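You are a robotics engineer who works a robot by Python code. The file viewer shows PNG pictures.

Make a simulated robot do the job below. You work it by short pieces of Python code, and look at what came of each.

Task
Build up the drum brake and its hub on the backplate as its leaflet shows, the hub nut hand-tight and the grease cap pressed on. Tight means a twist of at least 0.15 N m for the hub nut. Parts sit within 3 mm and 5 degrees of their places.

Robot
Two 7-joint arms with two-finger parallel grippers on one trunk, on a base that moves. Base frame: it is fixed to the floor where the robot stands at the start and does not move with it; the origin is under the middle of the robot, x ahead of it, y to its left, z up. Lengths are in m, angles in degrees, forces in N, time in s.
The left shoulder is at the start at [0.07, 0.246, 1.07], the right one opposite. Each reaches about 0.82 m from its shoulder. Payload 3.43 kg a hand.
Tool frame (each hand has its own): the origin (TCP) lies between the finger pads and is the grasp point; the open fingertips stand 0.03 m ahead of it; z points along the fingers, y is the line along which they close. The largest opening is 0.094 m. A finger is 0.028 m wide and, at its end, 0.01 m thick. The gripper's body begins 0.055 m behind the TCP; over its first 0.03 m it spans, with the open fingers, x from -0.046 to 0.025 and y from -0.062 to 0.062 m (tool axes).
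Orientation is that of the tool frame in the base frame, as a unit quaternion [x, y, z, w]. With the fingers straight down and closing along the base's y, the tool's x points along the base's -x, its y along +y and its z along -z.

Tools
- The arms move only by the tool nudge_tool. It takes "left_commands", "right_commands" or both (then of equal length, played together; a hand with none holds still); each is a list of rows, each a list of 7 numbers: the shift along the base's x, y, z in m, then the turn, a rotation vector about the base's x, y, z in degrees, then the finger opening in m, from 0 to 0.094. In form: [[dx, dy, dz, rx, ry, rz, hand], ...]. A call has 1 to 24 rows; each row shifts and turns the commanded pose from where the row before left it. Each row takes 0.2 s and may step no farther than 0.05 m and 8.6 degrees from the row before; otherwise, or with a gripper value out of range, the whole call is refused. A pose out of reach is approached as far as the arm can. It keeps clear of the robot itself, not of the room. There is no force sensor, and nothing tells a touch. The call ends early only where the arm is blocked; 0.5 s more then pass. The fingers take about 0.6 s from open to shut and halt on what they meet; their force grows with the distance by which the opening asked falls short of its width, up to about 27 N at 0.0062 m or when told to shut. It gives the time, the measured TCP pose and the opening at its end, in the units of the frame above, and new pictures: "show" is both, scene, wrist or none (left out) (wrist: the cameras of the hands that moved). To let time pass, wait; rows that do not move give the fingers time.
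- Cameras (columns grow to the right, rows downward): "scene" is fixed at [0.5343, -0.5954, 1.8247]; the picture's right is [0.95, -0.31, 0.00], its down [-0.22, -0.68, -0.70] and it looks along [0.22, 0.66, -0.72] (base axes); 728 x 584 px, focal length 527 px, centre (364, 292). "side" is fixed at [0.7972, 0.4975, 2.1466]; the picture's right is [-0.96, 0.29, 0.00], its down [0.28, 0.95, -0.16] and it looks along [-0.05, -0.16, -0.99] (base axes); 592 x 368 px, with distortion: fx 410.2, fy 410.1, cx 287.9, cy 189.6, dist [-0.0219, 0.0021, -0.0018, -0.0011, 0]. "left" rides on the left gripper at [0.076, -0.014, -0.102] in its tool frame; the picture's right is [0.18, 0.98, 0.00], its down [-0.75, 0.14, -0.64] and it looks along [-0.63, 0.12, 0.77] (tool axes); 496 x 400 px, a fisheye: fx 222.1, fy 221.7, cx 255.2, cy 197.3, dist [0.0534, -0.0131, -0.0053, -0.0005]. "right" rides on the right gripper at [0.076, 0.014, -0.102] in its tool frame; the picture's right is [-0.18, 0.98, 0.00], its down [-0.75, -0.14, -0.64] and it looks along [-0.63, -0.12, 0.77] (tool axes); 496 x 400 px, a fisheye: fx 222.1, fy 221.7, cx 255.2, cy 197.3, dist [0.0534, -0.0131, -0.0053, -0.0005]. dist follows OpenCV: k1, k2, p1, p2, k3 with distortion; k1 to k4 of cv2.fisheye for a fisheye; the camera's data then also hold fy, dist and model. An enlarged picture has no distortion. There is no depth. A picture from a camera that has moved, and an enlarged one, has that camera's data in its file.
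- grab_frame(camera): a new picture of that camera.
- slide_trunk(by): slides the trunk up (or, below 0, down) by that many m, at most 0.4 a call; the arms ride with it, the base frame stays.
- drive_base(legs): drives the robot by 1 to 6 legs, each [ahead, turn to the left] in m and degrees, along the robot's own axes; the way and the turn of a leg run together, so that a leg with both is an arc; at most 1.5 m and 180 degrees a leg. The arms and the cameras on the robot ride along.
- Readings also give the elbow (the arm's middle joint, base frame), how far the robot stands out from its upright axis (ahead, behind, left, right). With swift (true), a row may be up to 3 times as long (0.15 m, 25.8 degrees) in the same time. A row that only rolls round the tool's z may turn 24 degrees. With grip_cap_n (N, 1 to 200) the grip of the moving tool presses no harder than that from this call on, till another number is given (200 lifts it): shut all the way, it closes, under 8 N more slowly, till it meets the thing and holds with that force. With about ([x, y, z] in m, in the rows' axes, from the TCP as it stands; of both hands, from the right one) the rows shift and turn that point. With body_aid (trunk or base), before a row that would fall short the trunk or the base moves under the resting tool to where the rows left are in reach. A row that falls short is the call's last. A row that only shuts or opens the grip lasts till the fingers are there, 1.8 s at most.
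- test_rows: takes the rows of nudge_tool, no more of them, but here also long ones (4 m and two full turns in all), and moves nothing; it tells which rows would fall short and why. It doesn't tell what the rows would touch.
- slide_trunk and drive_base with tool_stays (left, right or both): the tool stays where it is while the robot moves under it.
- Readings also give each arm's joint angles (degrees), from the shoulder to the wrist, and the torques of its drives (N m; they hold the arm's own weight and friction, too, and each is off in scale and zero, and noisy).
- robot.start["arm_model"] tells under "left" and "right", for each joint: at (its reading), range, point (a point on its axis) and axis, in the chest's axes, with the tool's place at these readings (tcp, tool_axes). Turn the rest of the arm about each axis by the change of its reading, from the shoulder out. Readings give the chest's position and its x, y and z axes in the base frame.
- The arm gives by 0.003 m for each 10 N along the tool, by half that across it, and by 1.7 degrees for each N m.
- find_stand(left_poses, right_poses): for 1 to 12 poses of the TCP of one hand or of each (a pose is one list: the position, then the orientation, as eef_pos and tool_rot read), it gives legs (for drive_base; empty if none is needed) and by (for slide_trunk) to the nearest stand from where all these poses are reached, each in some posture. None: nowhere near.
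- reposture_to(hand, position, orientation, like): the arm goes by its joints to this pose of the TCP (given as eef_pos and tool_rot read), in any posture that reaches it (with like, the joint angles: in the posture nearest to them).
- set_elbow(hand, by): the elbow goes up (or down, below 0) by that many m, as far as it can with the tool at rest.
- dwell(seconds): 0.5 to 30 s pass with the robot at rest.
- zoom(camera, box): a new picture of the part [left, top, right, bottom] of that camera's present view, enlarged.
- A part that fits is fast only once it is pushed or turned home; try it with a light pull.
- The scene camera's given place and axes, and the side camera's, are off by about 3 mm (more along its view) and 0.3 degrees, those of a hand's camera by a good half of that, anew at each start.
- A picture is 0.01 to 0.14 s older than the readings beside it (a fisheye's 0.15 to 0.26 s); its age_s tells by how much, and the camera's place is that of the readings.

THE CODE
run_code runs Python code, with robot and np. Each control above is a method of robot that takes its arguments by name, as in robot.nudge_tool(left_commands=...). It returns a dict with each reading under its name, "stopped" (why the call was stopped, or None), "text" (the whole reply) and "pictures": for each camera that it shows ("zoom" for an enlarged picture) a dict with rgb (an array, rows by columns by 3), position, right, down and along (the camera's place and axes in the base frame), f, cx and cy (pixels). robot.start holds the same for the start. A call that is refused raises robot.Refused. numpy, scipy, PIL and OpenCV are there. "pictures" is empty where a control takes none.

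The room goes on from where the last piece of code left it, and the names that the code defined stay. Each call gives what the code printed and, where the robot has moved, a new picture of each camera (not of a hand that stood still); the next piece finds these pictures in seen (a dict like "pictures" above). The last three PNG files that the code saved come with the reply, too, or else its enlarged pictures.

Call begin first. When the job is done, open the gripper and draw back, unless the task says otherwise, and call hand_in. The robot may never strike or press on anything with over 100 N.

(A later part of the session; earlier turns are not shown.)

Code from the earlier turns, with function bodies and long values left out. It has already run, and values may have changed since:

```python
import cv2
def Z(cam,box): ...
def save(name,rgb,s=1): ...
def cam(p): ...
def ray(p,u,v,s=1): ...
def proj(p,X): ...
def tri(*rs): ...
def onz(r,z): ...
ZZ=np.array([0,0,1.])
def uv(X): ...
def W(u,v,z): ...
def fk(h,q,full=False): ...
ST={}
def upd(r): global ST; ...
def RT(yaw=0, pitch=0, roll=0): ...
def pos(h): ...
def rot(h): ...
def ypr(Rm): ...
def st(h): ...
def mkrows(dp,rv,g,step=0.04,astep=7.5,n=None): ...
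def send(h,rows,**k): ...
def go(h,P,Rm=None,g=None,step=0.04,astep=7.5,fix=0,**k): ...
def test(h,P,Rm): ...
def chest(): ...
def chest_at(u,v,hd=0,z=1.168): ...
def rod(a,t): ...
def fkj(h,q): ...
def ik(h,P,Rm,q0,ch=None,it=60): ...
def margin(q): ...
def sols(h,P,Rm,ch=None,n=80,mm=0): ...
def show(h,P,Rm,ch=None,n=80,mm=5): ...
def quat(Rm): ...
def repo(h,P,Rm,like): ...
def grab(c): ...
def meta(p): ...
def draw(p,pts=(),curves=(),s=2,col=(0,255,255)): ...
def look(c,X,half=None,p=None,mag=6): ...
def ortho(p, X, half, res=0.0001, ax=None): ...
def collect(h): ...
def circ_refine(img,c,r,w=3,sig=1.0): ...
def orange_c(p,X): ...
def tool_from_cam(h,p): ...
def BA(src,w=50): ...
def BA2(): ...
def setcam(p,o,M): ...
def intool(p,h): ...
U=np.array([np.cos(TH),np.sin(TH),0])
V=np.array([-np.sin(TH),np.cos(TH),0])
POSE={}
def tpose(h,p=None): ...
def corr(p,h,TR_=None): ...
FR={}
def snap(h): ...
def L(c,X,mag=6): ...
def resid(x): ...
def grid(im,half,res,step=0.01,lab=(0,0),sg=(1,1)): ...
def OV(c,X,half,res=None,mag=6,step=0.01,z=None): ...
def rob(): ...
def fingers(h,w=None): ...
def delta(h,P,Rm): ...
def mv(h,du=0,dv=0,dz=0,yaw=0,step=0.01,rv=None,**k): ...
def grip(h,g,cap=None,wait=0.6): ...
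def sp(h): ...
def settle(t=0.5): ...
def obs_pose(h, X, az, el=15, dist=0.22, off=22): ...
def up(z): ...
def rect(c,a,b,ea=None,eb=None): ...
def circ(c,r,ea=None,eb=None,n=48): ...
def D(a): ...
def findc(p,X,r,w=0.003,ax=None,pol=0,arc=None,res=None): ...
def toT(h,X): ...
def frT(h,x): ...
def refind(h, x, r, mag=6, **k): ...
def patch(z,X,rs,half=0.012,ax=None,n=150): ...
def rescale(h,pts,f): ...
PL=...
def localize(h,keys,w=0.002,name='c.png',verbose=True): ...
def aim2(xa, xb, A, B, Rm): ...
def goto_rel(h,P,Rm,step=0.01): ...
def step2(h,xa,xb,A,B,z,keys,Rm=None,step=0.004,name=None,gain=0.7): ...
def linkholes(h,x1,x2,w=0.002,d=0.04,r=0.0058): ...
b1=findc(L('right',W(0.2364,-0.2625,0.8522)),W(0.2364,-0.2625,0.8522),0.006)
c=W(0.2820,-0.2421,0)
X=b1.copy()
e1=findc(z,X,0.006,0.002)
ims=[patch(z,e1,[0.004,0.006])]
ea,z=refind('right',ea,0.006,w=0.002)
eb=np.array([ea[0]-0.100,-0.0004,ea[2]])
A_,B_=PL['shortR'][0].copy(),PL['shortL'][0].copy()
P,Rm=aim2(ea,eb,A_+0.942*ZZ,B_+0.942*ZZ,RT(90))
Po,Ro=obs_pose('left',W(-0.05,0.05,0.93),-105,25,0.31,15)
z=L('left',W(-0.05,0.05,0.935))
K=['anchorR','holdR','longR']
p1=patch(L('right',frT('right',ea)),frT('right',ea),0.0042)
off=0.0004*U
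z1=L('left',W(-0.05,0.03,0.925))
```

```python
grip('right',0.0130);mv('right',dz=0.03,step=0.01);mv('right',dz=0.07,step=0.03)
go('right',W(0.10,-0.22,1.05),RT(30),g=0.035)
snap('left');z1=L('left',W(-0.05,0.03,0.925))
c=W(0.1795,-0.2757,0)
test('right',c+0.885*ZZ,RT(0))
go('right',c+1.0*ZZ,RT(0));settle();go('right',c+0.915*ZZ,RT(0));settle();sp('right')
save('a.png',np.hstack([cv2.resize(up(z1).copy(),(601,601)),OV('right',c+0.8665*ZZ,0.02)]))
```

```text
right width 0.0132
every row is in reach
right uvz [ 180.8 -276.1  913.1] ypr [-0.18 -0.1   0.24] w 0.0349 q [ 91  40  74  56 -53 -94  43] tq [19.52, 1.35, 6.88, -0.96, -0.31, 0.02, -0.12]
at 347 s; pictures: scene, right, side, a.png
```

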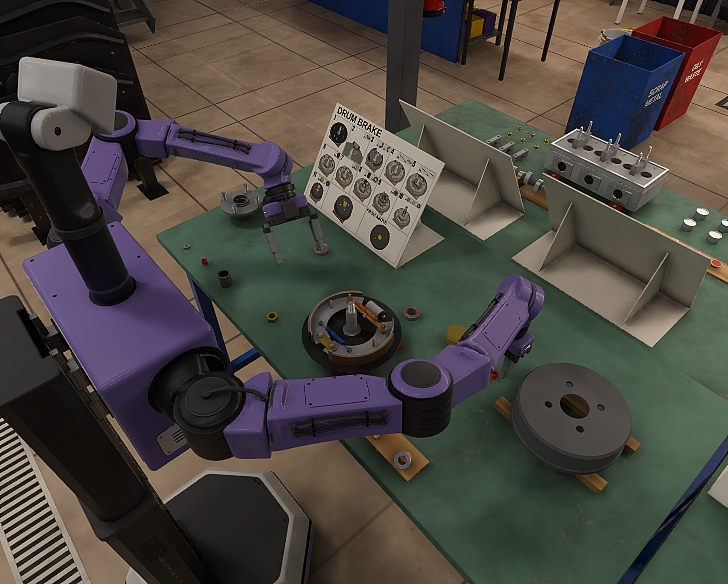

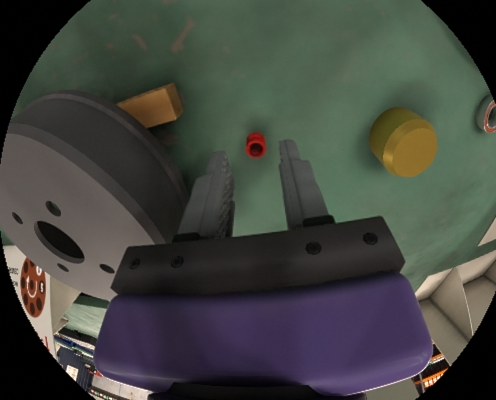

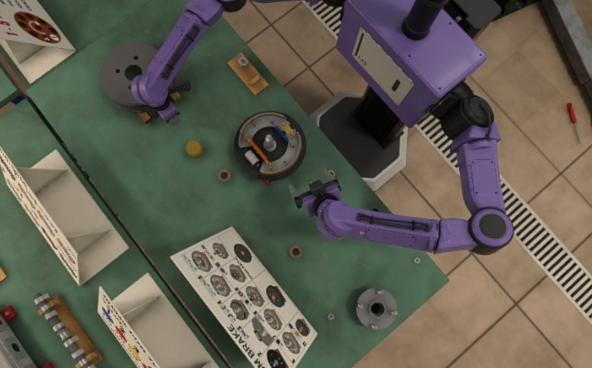

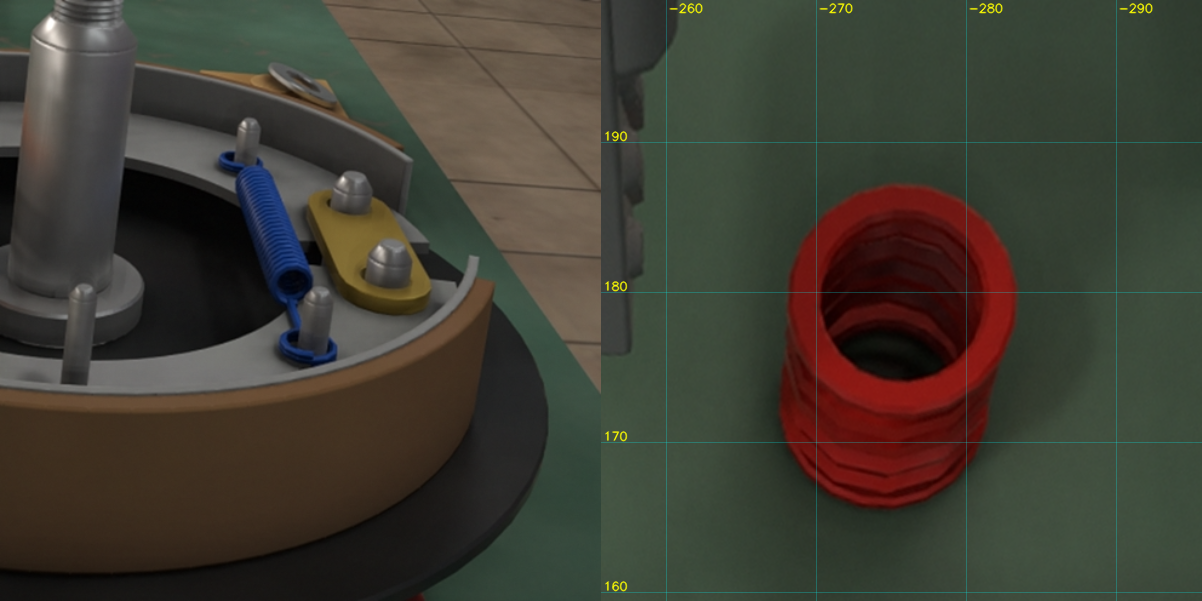

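```python
def step1(h,x,A,z,keys,Rm=None,step=0.004,name=None,gain=0.7):
    A=np.array([A[0],A[1],z]);T,Rt=POSE[h];R2=Rt if Rm is None else Rm
    P=A-R2@x;P[:2]=T[:2]+gain*(P-T)[:2]
    goto_rel(h,P,R2,step);settle();localize(h,keys,name=name)
    print('   err',((uv(frT(h,x))-uv(A))*1000).round(2),'tq',ST[h+'_joint torques'])
def pick_round(h,c,ztop,ztip,r,yaw,g,cap=15,rf=None,lift=0.15):
    go(h,c+(ztip+0.036)*ZZ,RT(yaw),g=g,step=0.012);settle();go(h,c+(ztip+0.03)*ZZ,RT(yaw),step=0.004);settle();sp(h)
    grip(h,0.0,cap=cap);sp(h)
    X=frT(h,[0,0,0]);X[2]=ztop;z=L(h,X);e1=findc(z,X,rf or r,0.002);x=toT(h,e1);print(x*1000)
    ims=[patch(z,e1,rf or r,half=max(0.012,r*1.3))]
    mv(h,dz=0.02);mv(h,dz=lift-0.02,step=0.03);settle();sp(h)
    x,z=refind(h,x,rf or r,w=0.002);print(x*1000);ims.append(patch(z,frT(h,x),rf or r,half=max(0.012,r*1.3)))
    save('b.png',np.hstack(ims));return x
xr=pick_round('right',W(0.1796,-0.2757,0),0.8667,0.856,0.0075,0,0.03,cap=10,rf=0.0055)
A_=W(0,-0.074,0)
go('right',A_+1.05*ZZ,RT(90));settle();go('right',A_+0.966*ZZ-RT(90)@xr,RT(90),step=0.02);settle()
K=['anchorR','anchorL','shortR','longR','holdR']
localize('right',K);print(uv(frT('right',xr))*1000)
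```

```text
right uvz [ 178.5 -273.8  885.9] ypr [ 0.15  0.24 -0.03] w 0.03 q [ 89  40  73  56 -54 -90  42] tq [19.23, 0.05, 6.77, -1.57, -0.25, 0.01, -0.12]
right width 0.0147
right uvz [ 179.5 -274.1  886.1] ypr [ 0.21 -0.07 -0.39] w 0.0147 q [ 89  40  73  56 -54 -90  42] tq [19.88, -0.19, 6.65, -1.31, -0.3, 0.05, -0.12]
[ 0.8368 -0.3448 19.4173]
right uvz [ 179.3 -274.  1036.4] ypr [ 0.22  0.01 -0.7 ] w 0.0147 q [ 106   41   71   58  -41 -109   50] tq [19.93, -1.07, 6.59, -2.03, -0.14, -0.14, -0.07]
[ 0.8968 -0.3648 19.4173]
loc right [ -0.8 -73.7 984.7] [90.15 -0.02 -0.15] corr [ 0.   -0.06  0.24] {'anchorR': 0.17, 'anchorL': 0.02, 'shortR': 0.53, 'longR': 0.06, 'holdR': 1.69}
[ -0.3493 -74.6462 965.291 ]
at 360 s; pictures: scene, right, side, b.png, c.png
```

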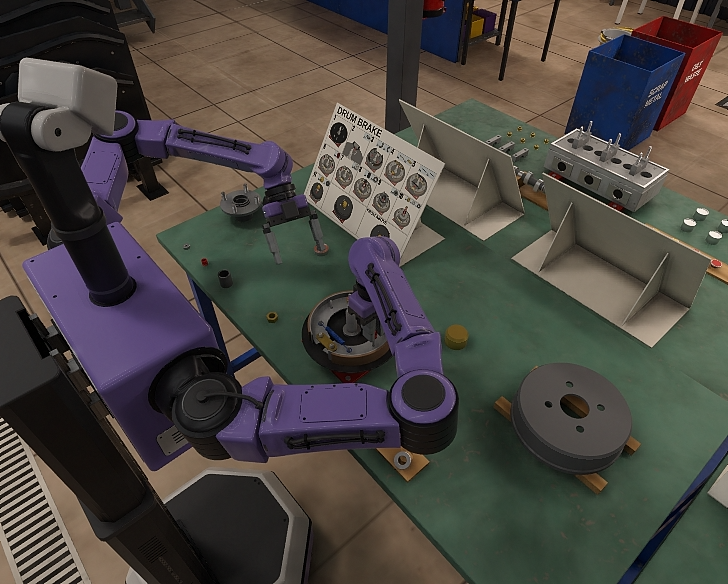

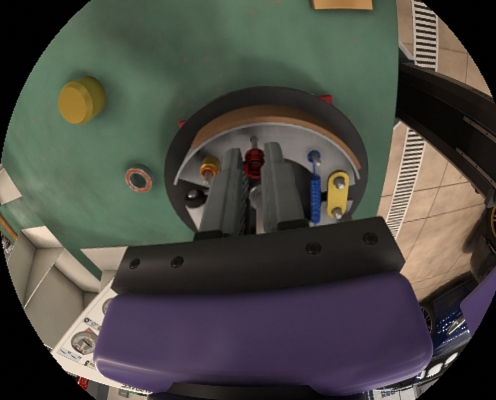

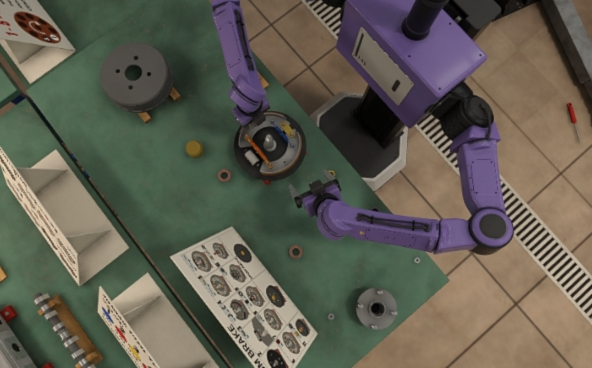

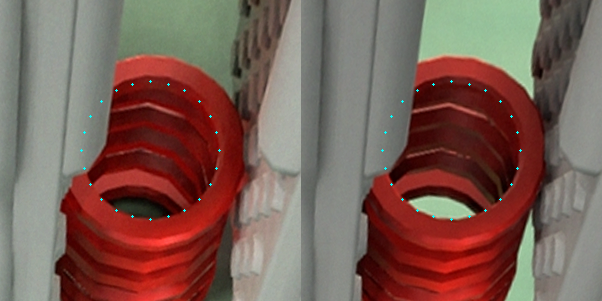

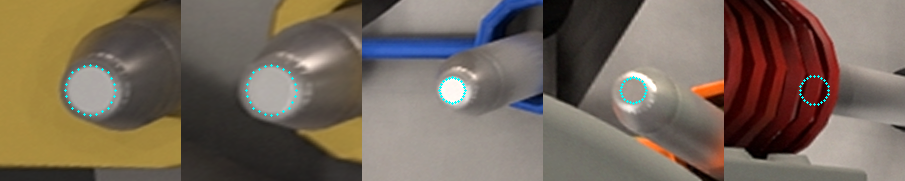

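```python
K=['anchorR','anchorL','longR']
step1('right',xr,A_,0.950,K,step=0.004)
step1('right',xr,A_,0.940,K,step=0.003)
step1('right',xr,A_,0.9352,K,step=0.002)
a=L('right',frT('right',xr),4)['rgb']
grip('right',0.021);mv('right',dz=0.03,step=0.01);mv('right',dz=0.08,step=0.03)
Po,Ro=obs_pose('right',W(0.0,0.0,0.94),75,20,0.36,15);print(uv(Po),ypr(Ro))
go('right',W(0.0,-0.22,1.06),RT(80,20),g=0.094);go('right',Po,Ro);settle();snap('right')
save('a.png',np.hstack([a,up(L('right',W(0,-0.074,0.935)))]),1.4)
c=W(-0.1238,0.4723,0)
test('left',c+0.885*ZZ,RT(-60))
go('left',W(-0.05,0.35,1.05),RT(-80),g=0.035);go('left',c+0.98*ZZ,RT(-60));settle();go('left',c+0.915*ZZ,RT(-60));settle();sp('left')
save('b.png',OV('left',c+0.8667*ZZ,0.02))
```

```text
loc right [  0.7 -74.  969.2] [90.06 -0.03 -0.04] corr [ 0.47 -0.03  0.01] {'anchorR': 0.43, 'anchorL': 0.5, 'longR': 0.09}
   err [ 1.07 -0.87 -0.19] tq [15.3, 0.79, 8.44, 0.65, -0.35, 0.03, -0.22]
loc right [ -0.1 -72.8 960.1] [90.06 -0.01  0.12] corr [-0.09 -1.58  0.07] {'anchorR': 0.35, 'anchorL': 1.07, 'longR': 0.11}
   err [0.19 0.3  0.67] tq [14.81, -0.05, 7.83, 0.45, -0.38, 0.1, -0.01]
loc right [ -0.2 -72.2 953.6] [90.07 -0.17  0.17] corr [ 0.17  0.55 -0.99] {'anchorR': 0.18, 'anchorL': 0.17, 'longR': 0.15}
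   err [ 0.06  0.89 -1.01] tq [15.6, 0.26, 8.33, 0.47, -0.18, -0.09, -0.13]
right width 0.0206
[-0.041  -0.2063  1.0451] [75. 45.  0.]
every row is in reach
left uvz [-123.1  472.   914.8] ypr [-59.93   0.07   0.2 ] w 0.0347 q [ 143  117   32  133  -69 -122    8] tq [4.35, -7.32, 6.07, 2.76, 0.03, 0.02, 0.0]
at 378 s; pictures: scene, right, left, side, a.png, b.png
```

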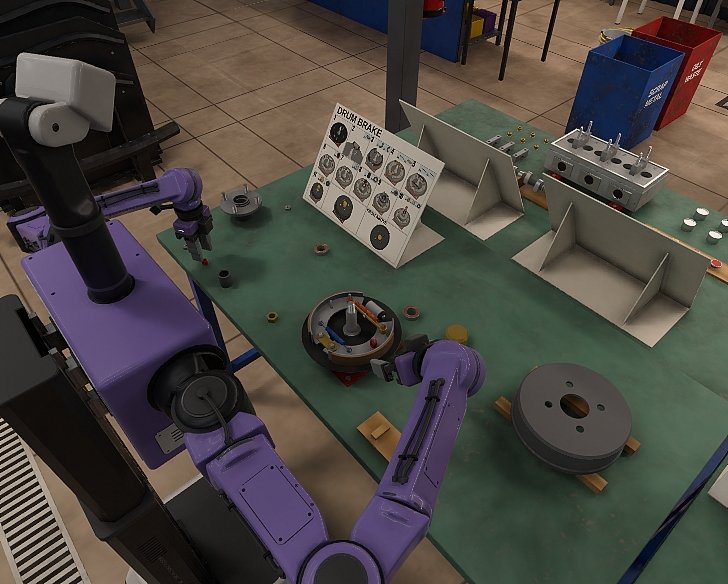

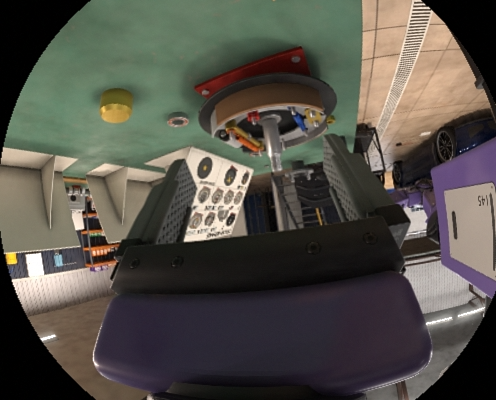

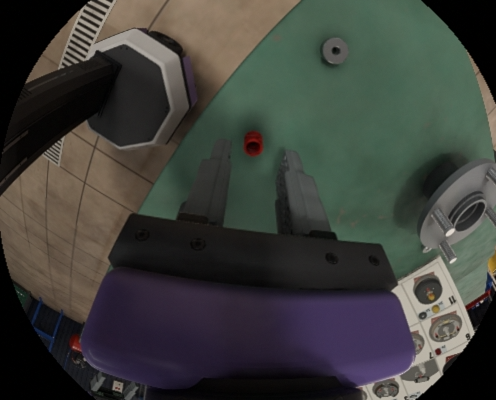

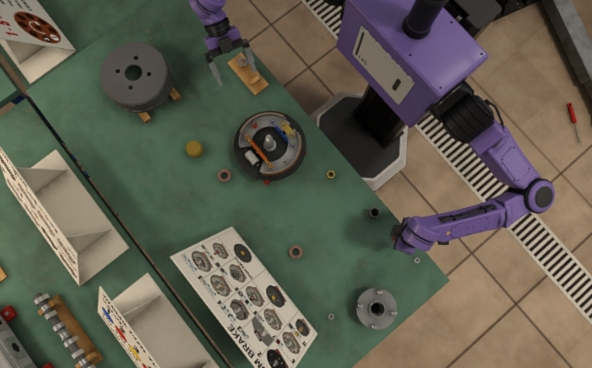

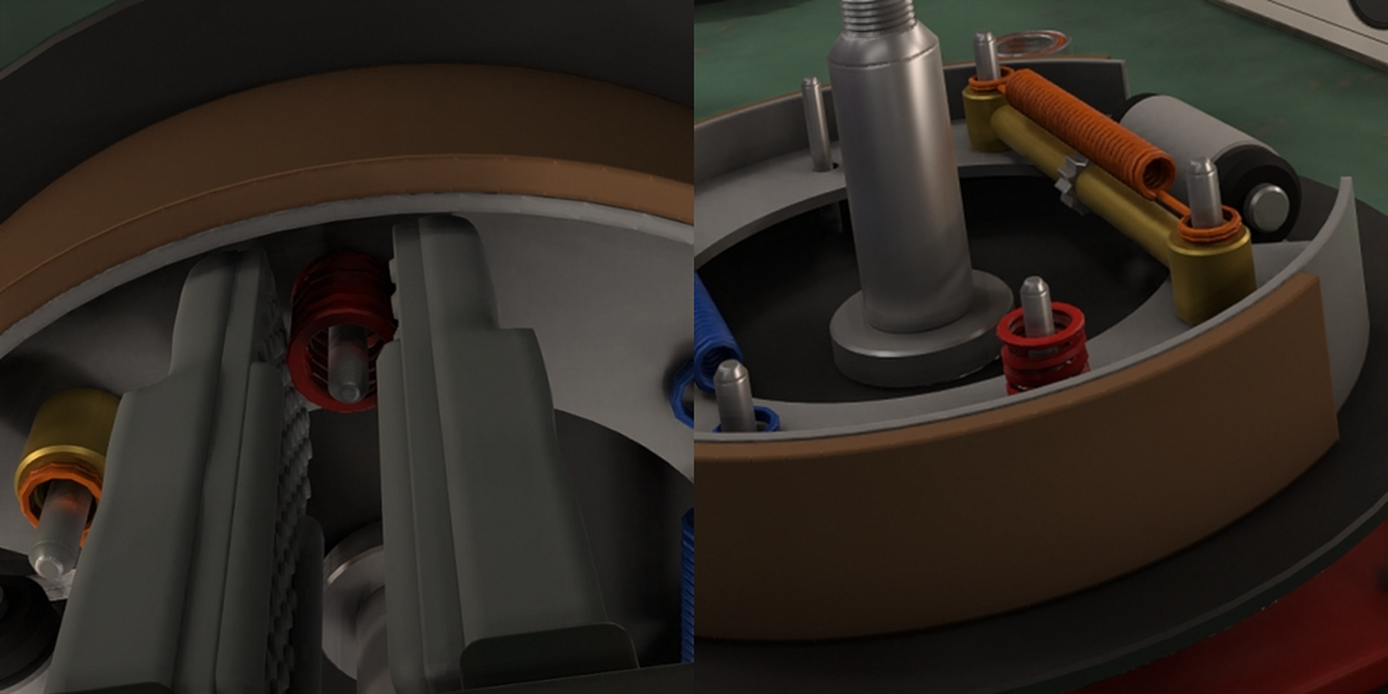

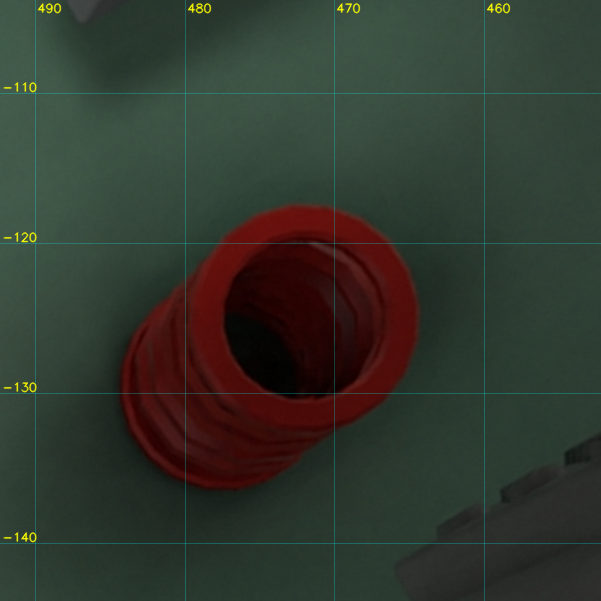

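```python
xr=pick_round('left',W(-0.1245,0.4722,0),0.8667,0.856,0.0075,-60,0.03,cap=10,rf=0.0055)
A_=W(0,0.074,0)
go('left',A_+1.05*ZZ,RT(-90));settle();go('left',A_+0.966*ZZ-RT(-90)@xr,RT(-90),step=0.02);settle()
K=['anchorR','anchorL','shortL','longL']
localize('left',K);print(uv(frT('left',xr))*1000)
```

```text
left uvz [-124.5  471.6  884.8] ypr [-59.91   0.04   0.14] w 0.0298 q [ 144  119   28  132  -75 -119    5] tq [4.47, -7.83, 5.95, 2.93, 0.05, -0.01, -0.03]
left width 0.0147
left uvz [-125.2  471.7  884.3] ypr [-59.95   0.2    0.03] w 0.0147 q [ 145  120   27  131  -75 -119    4] tq [4.42, -7.81, 5.87, 3.23, 0.0, 0.02, -0.07]
[ 0.4835  1.5756 17.6233]
left uvz [-124.   471.2 1034. ] ypr [-60.01   0.17   0.07] w 0.0147 q [ 137  105   58  133  -36 -138   24] tq [5.41, -7.19, 6.05, -0.07, 0.04, 0.01, -0.06]
[ 0.3435  1.6156 17.6233]
loc left [ -2.   75.8 983.2] [-89.88   0.04  -0.22] corr [-0.28  0.13 -0.38] {'anchorR': 0.14, 'anchorL': 0.08, 'shortL': 0.19, 'longL': 0.14}
[ -0.4341  76.1537 965.6005]
at 392 s; pictures: scene, left, side, b.png, c.png
```

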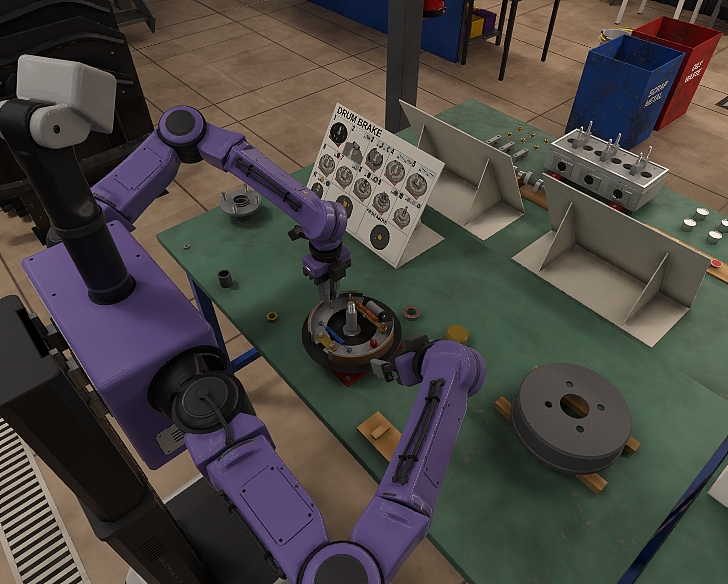

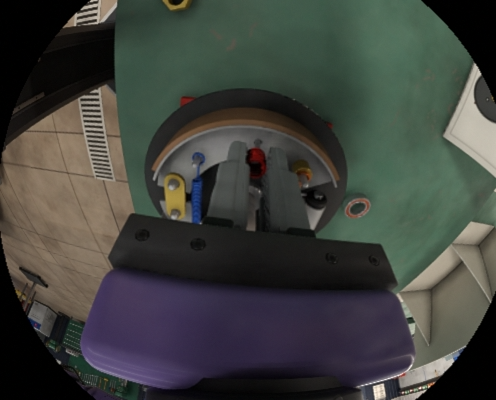

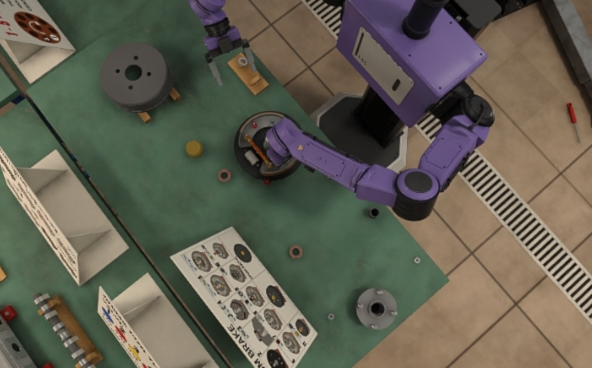

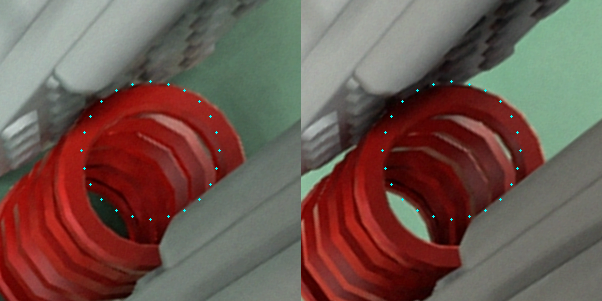

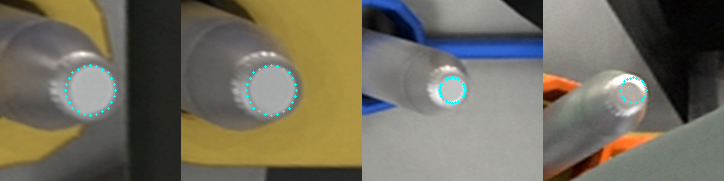

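```python
xr=np.array([0.0012,-0.0001,0.0178])
K=['anchorR','anchorL','shortL']
step1('left',xr,A_,0.961,K,gain=1)
step1('left',xr,A_,0.948,K)
step1('left',xr,A_,0.9355,K,step=0.003)
a=L('left',frT('left',xr),4)['rgb']
grip('left',0.021);mv('left',dz=0.03,step=0.01);mv('left',dz=0.08,step=0.03)
c=W(-0.1295,0.566,0)
go('left',W(-0.05,0.35,1.05),RT(-60),g=0.035)
test('left',c+0.883*ZZ,RT(-30))
go('left',c+0.98*ZZ,RT(-30));settle();go('left',c+0.915*ZZ,RT(-30));settle();sp('left')
snap('right');save('a.png',np.hstack([a,up(L('right',W(0,0.074,0.935)))]),1.4)
save('b.png',np.hstack([OV('left',c+0.8594*ZZ,0.02),OV('scene',c+0.8594*ZZ,0.02)]))
```

```text
loc left [  0.7  72.5 979.5] [-89.97   0.03  -0.16] corr [0.37 0.33 0.19] {'anchorR': 0.07, 'anchorL': 0.12, 'shortL': 0.2}
   err [ 0.53 -0.31  0.67] tq [15.08, 1.8, 6.67, -3.0, 0.09, 0.01, -0.03]
loc left [  0.4  71.3 965.6] [-89.96   0.04  -0.06] corr [ 0.42 -0.47 -0.13] {'anchorR': 1.4, 'anchorL': 0.34, 'shortL': 0.1}
   err [ 0.25 -1.49 -0.24] tq [14.71, 1.78, 7.06, -2.75, 0.12, 0.18, -0.07]
loc left [ -0.8  72.4 952.5] [-89.99   0.04  -0.15] corr [-0.5  -1.23 -0.32] {'anchorR': 1.21, 'anchorL': 0.42, 'shortL': 0.15}
   err [-0.96 -0.45 -0.84] tq [14.74, 1.02, 6.81, -2.62, 0.02, 0.02, -0.06]
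left width 0.0204
every row is in reach
left uvz [-129.2  564.7  914.8] ypr [-30.23  -0.13   0.17] w 0.0347 q [ 145  126   41  122  -66 -132   24] tq [4.01, -9.3, 6.3, 3.01, 0.09, -0.08, -0.05]
at 406 s; pictures: scene, left, side, a.png, b.png
```

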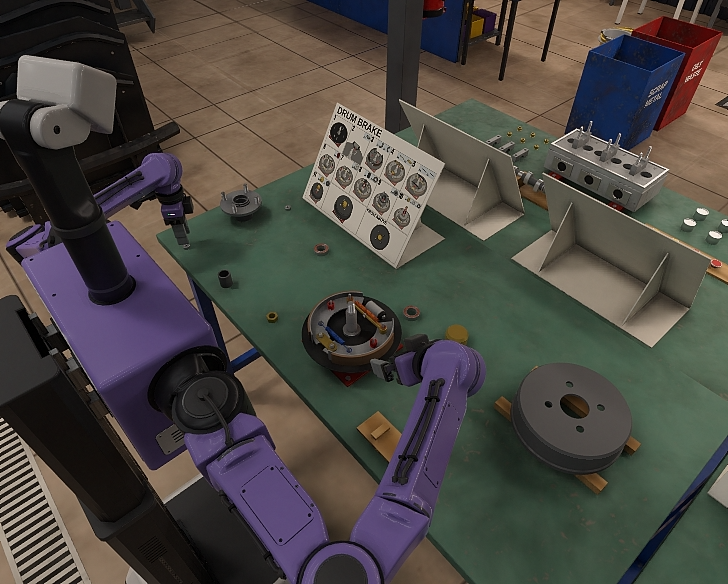

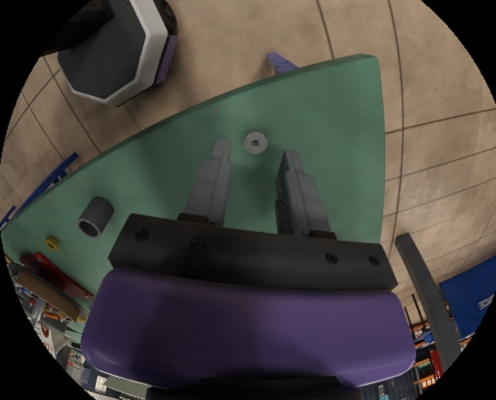

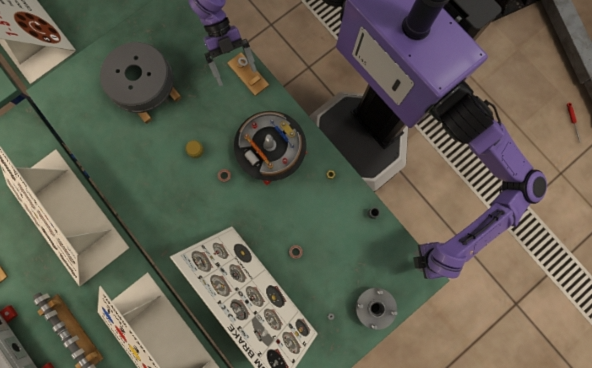

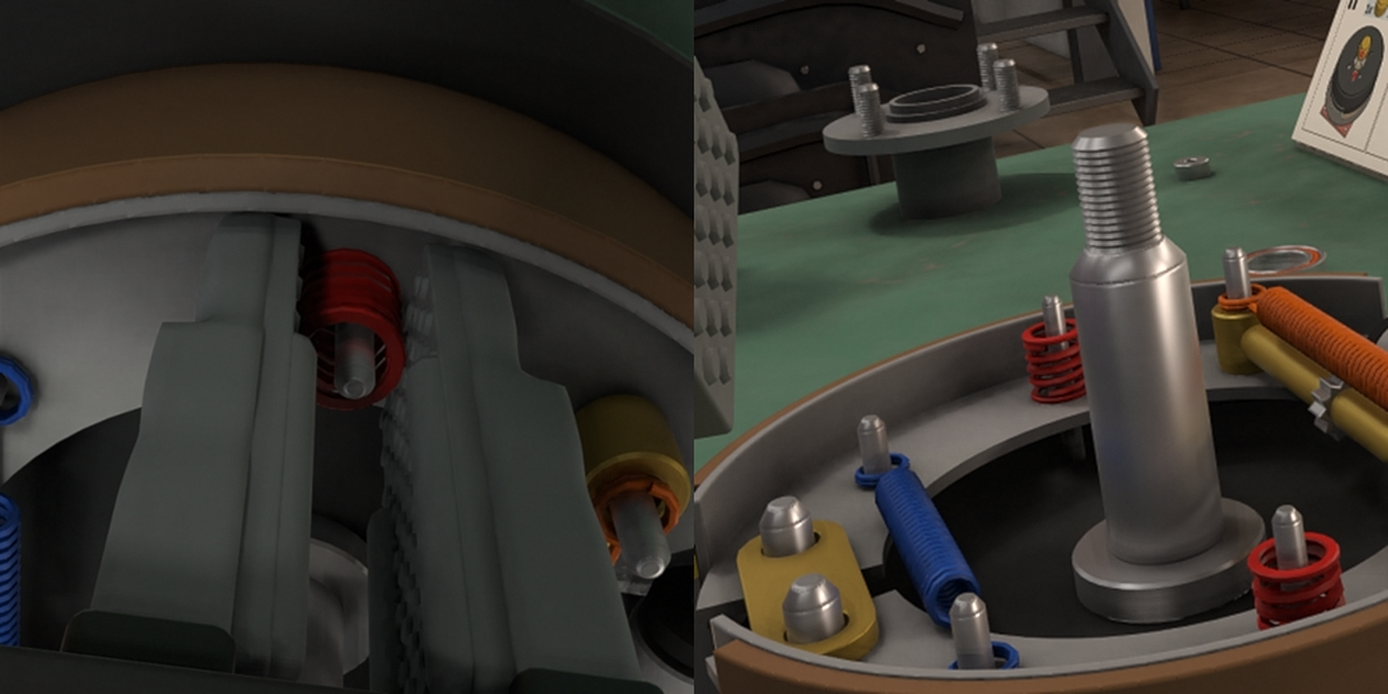

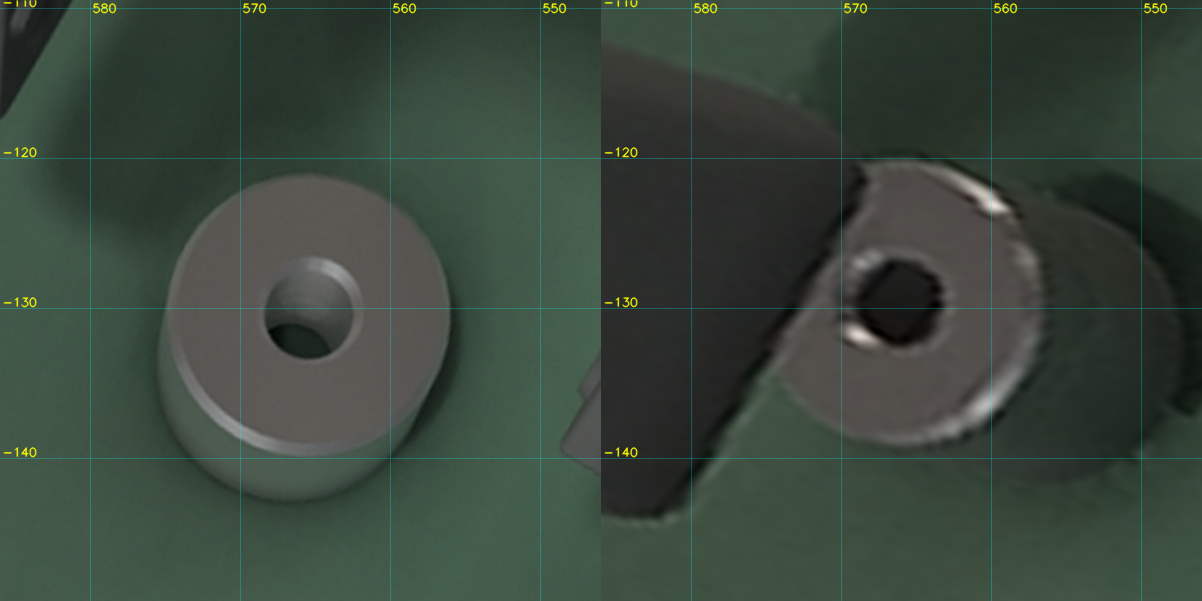

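```python
xc=pick_round('left',W(-0.1298,0.5657,0),0.8588,0.8525,0.0095,-30,0.033,cap=200,rf=0.0034)
go('left',W(0.08,0.36,1.05),RT(0,35));settle();snap('left')
p=FR['left']
q0=W(0.26,0.552,0.851);ex=-V;ey=(W(0.4047,0.552,1.1175)-q0);Lh=np.linalg.norm(ey);ey/=Lh
def panel(fx,fy,c='left',half=0.045):
    X=q0+ex*0.432*fx+ey*Lh*fy;return ortho(L(c,X,6),X,half,0.0002,(ex,-ey))
save('a.png',np.hstack([panel(0.31,0.44),panel(0.5,0.44),panel(0.69,0.44)]))
save('c.png',np.hstack([panel(0.88,0.44),panel(0.12,0.16),panel(0.42,0.16)]))
```

```text
left uvz [-130.7  566.3  883. ] ypr [-29.87  -0.25   0.11] w 0.0336 q [ 147  130   36  120  -74 -129   20] tq [3.79, -8.74, 6.07, 3.84, 0.06, 0.01, -0.04]
left width 0.0178
left uvz [-130.6  566.4  882.8] ypr [-29.87  -0.25   0.11] w 0.0178 q [ 147  130   36  120  -74 -129   20] tq [3.72, -9.02, 6.28, 3.83, 0.04, -0.01, -0.05]
[-1.4361  0.1667 24.0389]
left uvz [-129.5  566.3 1032.3] ypr [-29.84  -0.24   0.2 ] w 0.0178 q [ 132  112   66  122  -37 -144   40] tq [4.92, -7.33, 6.38, 0.74, -0.03, 0.08, -0.04]
[-1.4561  0.0267 24.0389]
at 416 s; pictures: scene, left, side, b.png, a.png, c.png
```

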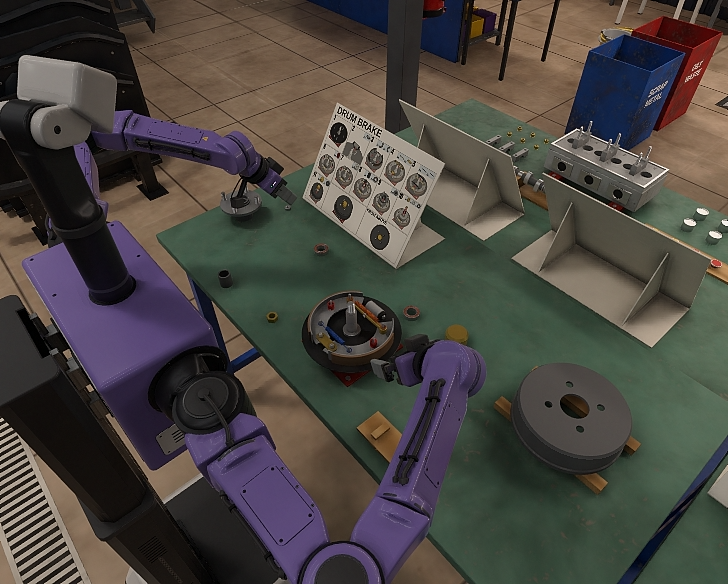

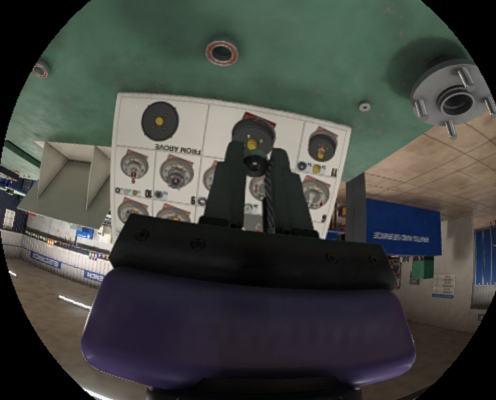

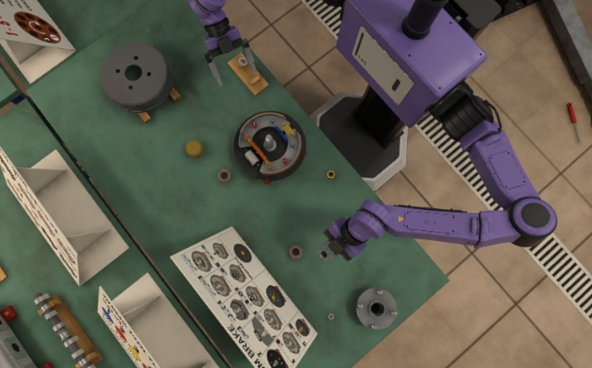

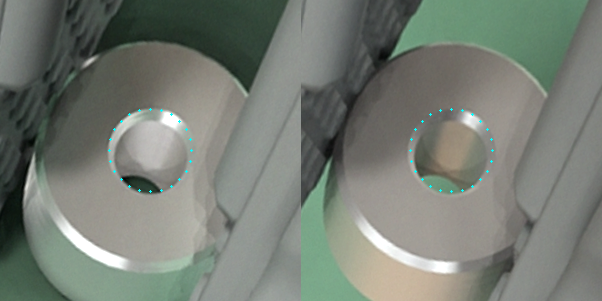

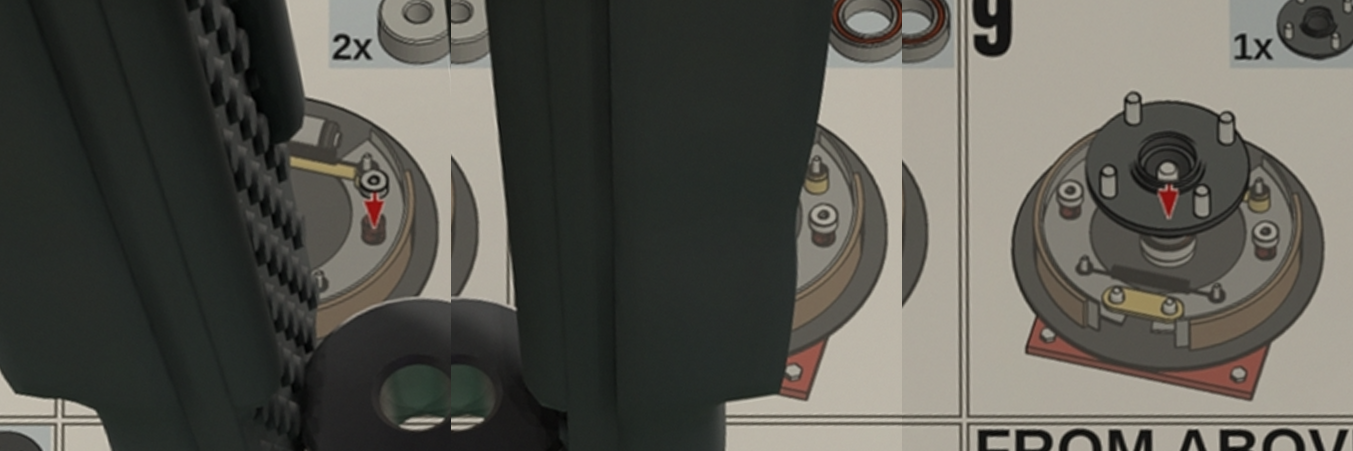

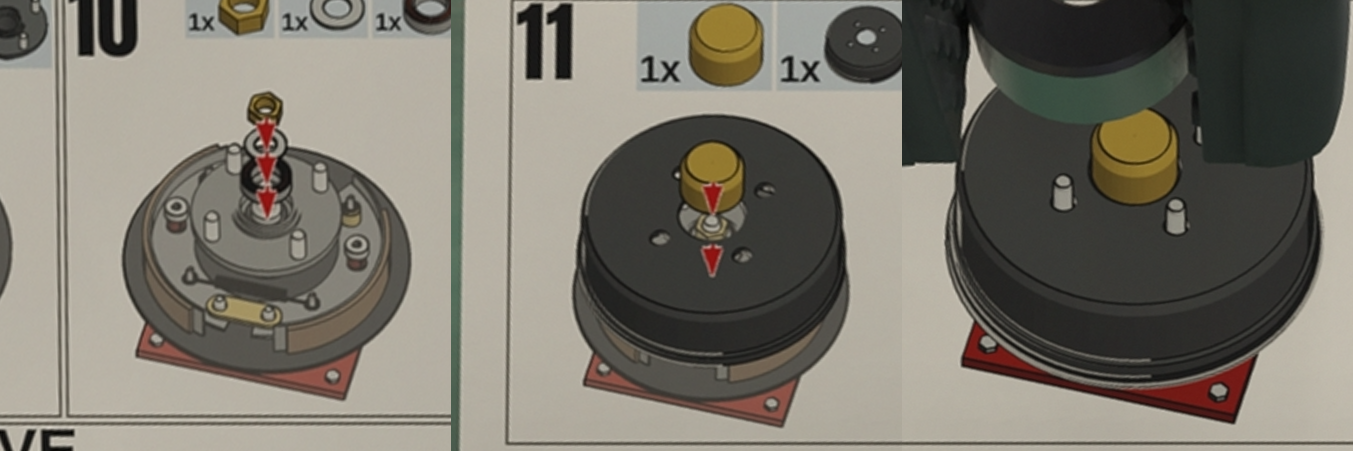

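```python
Po,Ro=obs_pose('right',W(0.0,-0.074,0.942),75,10,0.30,15);print(uv(Po),ypr(Ro))
go('right',Po,Ro);settle();sp('right')
A_=W(0,-0.074,0)
go('left',W(0.0,0.2,1.08),RT(0));go('left',A_+1.07*ZZ,RT(0));settle();go('left',A_+0.960*ZZ-RT(0)@xc,RT(0),step=0.02);settle()
K=['anchorR','anchorL','shortR','spindle']
localize('left',K+['holdL']);print(uv(frT('left',xc))*1000)
x,z=refind('left',xc,0.0034,w=0.0015);print(x*1000)
step1('left',xc,A_,0.953,K,gain=0.9)
snap('right');z=L('right',W(0.0,-0.074,0.942))
save('a.png',np.hstack([up(z),L('left',frT('left',xc))['rgb']]),1.4)
```

```text
[-0.0296 -0.2377  0.9986] [75. 55.  0.]
right uvz [ -30.2 -238.4  997.1] ypr [75.28 55.21  0.09] w 0.0942 q [ 93  98  77 114 -21 -69 -60] tq [7.66, 0.52, 8.45, 1.18, 0.3, 0.34, -0.06]
loc left [ -1.8 -74.1 984.2] [ 0.03  0.18 -0.23] corr [-0.53 -0.63 -0.38] {'anchorR': 0.1, 'anchorL': 0.16, 'shortR': 0.12, 'spindle': 0.14, 'holdL': 0.28}
[ -0.2605 -74.1286 960.1593]
[-1.5361 -0.1933 24.0389]
loc left [ -1.6 -73.4 977.8] [ 0.05  0.1  -0.21] corr [-0.6  -0.83 -0.13] {'anchorR': 0.12, 'anchorL': 0.08, 'shortR': 0.16, 'spindle': 0.07}
   err [-0.12  0.58  0.8 ] tq [14.47, 4.94, 4.68, -5.02, 0.07, 0.01, -0.05]
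at 425 s; pictures: scene, right, left, side, c.png, a.png
```

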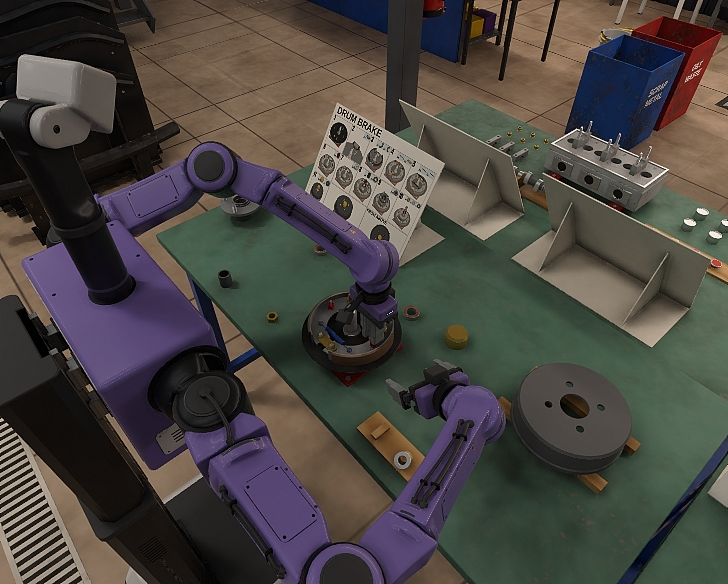

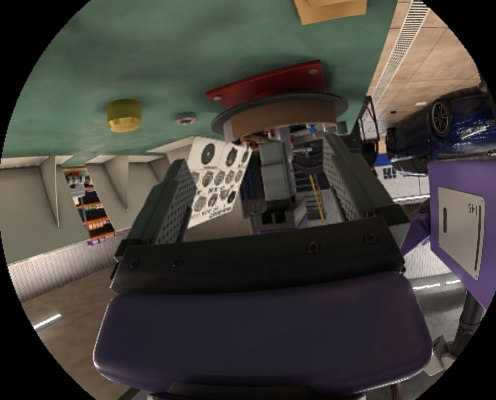

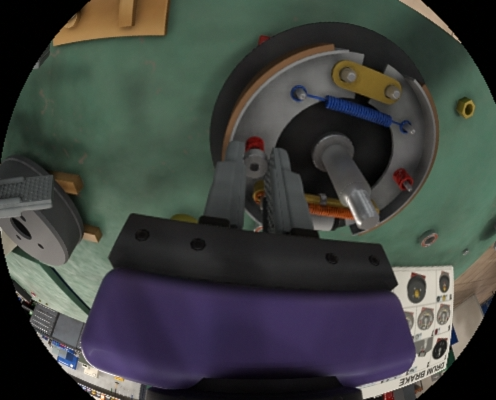

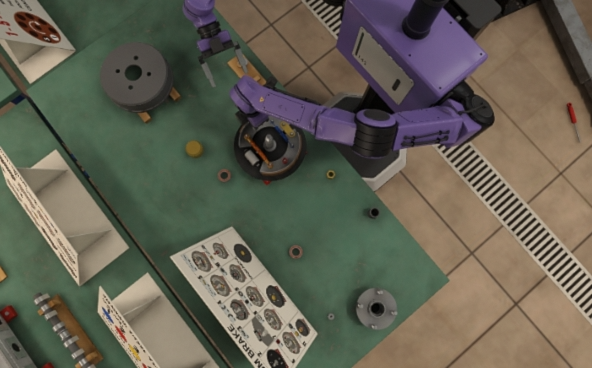

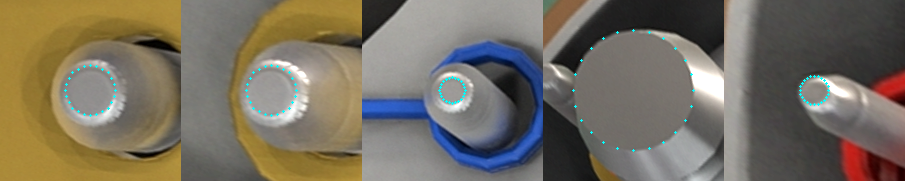

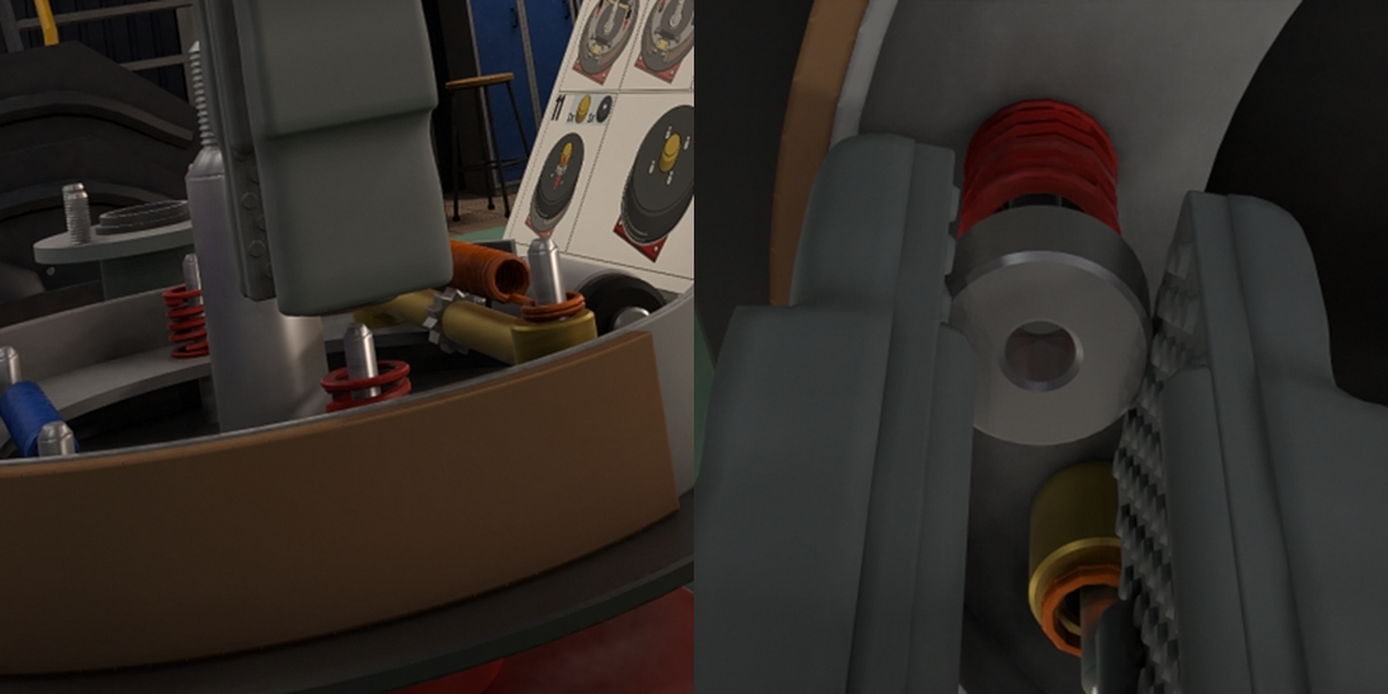

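```python
xc=x;ims=[]
for zt in(0.950,0.946,0.9425):
    step1('left',xc,A_,zt,K,step=0.0015)
    x,z=refind('left',xc,0.0034,w=0.0015);print(x*1000);ims.append(patch(z,frT('left',xc),0.0034,half=0.014))
save('a.png',np.hstack(ims),1.4)
```

```text
loc left [ -1.8 -73.8 973.2] [ 0.07  0.16 -0.19] corr [-0.17 -0.43  0.16] {'anchorR': 0.09, 'anchorL': 0.07, 'shortR': 0.07, 'spindle': 0.1}
   err [-0.17 -0.08 -0.79] tq [14.17, 4.73, 5.03, -5.34, 0.1, -0.05, -0.05]
[-1.5361 -0.1333 24.0389]
loc left [ -1.5 -73.8 969.3] [ 0.03  0.24 -0.13] corr [ 0.17 -0.76  1.1 ] {'anchorR': 0.06, 'anchorL': 0.13, 'shortR': 0.11, 'spindle': 0.09}
   err [ 0.18 -0.05 -0.69] tq [14.3, 4.11, 5.19, -4.53, 0.3, 0.06, -0.06]
[-1.5361  0.0267 24.0389]
loc left [ -1.4 -73.6 967.1] [ 0.06  0.23 -0.25] corr [ 0.38 -1.3  -0.13] {'anchorR': 0.08, 'anchorL': 0.05, 'shortR': 0.1, 'spindle': 0.09}
   err [0.22 0.11 0.56] tq [13.41, 3.66, 5.02, -3.7, 0.38, -0.14, -0.04]
[-1.5561 -0.1533 24.0389]
at 429 s; pictures: scene, left, side, a.png
```

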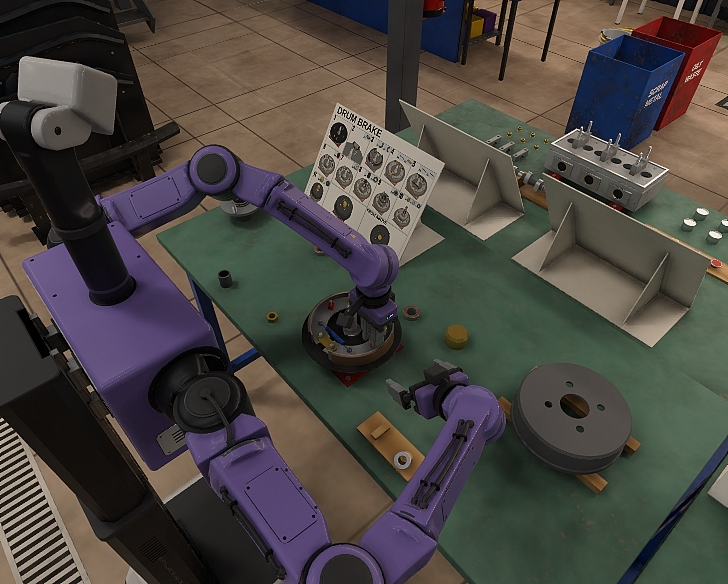

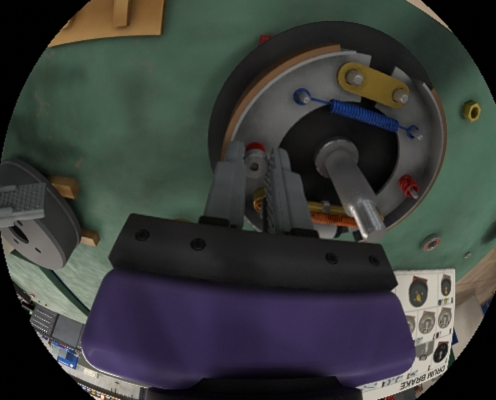

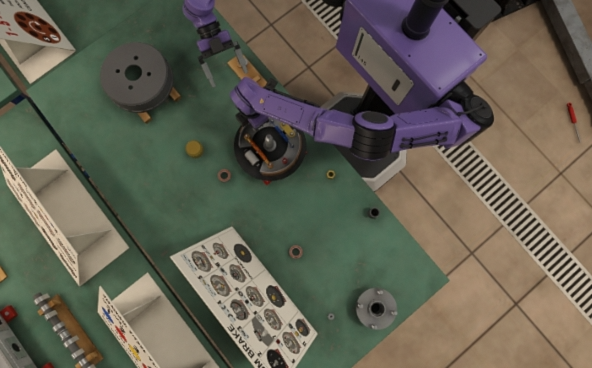

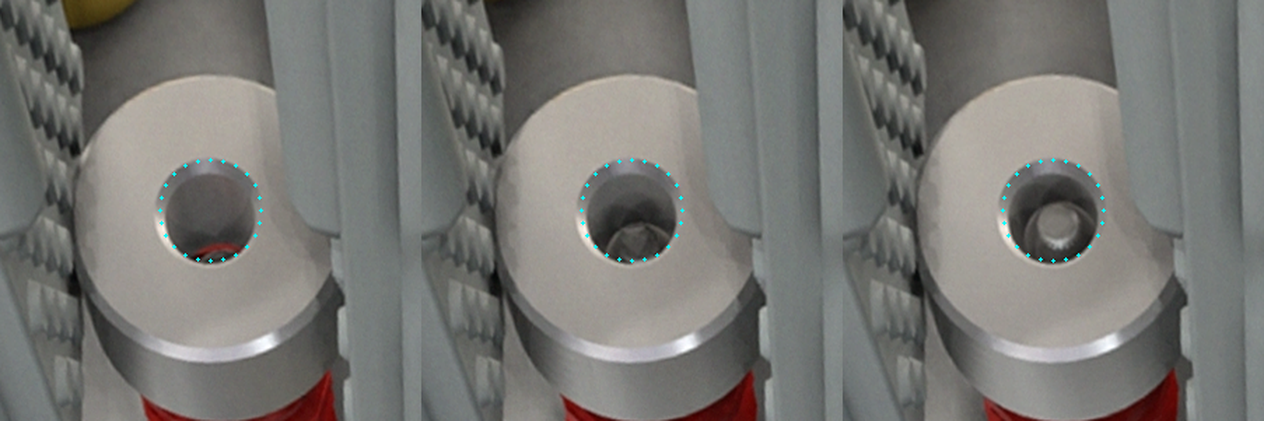

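```python
ims=[]
def chk(h,x,r,K,half=0.014):
    settle();localize(h,K,name=None,verbose=False);y,z=refind(h,x,r,w=0.002);print('part',(uv(frT(h,x))*1000).round(2),'in hand',(y*1000).round(2),'tq',ST[h+'_joint torques']);ims.append(patch(z,frT(h,x),r,half=half))
mv('left',dz=-0.002,step=0.001);chk('left',xc,0.0034,K)
mv('left',dz=-0.0025,step=0.001);chk('left',xc,0.0034,K)
mv('left',dz=0.0055,step=0.001);chk('left',xc,0.0034,K)
mv('left',dz=0.0015,step=0.001);chk('left',xc,0.0034,K)
save('a.png',np.hstack(ims),1.2)
```

```text
part [  0.47 -73.98 942.23] in hand [-1.56 -0.17 24.04] tq [13.04, 3.0, 4.49, -2.85, 0.47, -0.11, -0.05]
part [  0.49 -74.05 942.33] in hand [-1.6  -0.19 24.04] tq [10.96, 2.74, 4.06, -1.85, 0.72, 0.08, -0.08]
part [  0.77 -74.16 942.44] in hand [-1.62 -0.17 24.04] tq [14.49, 3.92, 6.22, -3.84, 0.88, -0.24, -0.08]
part [  0.78 -74.14 942.27] in hand [-1.6  -0.19 24.04] tq [15.54, 4.39, 6.75, -4.85, 0.65, 0.0, -0.06]
at 435 s; pictures: scene, side, a.png
```

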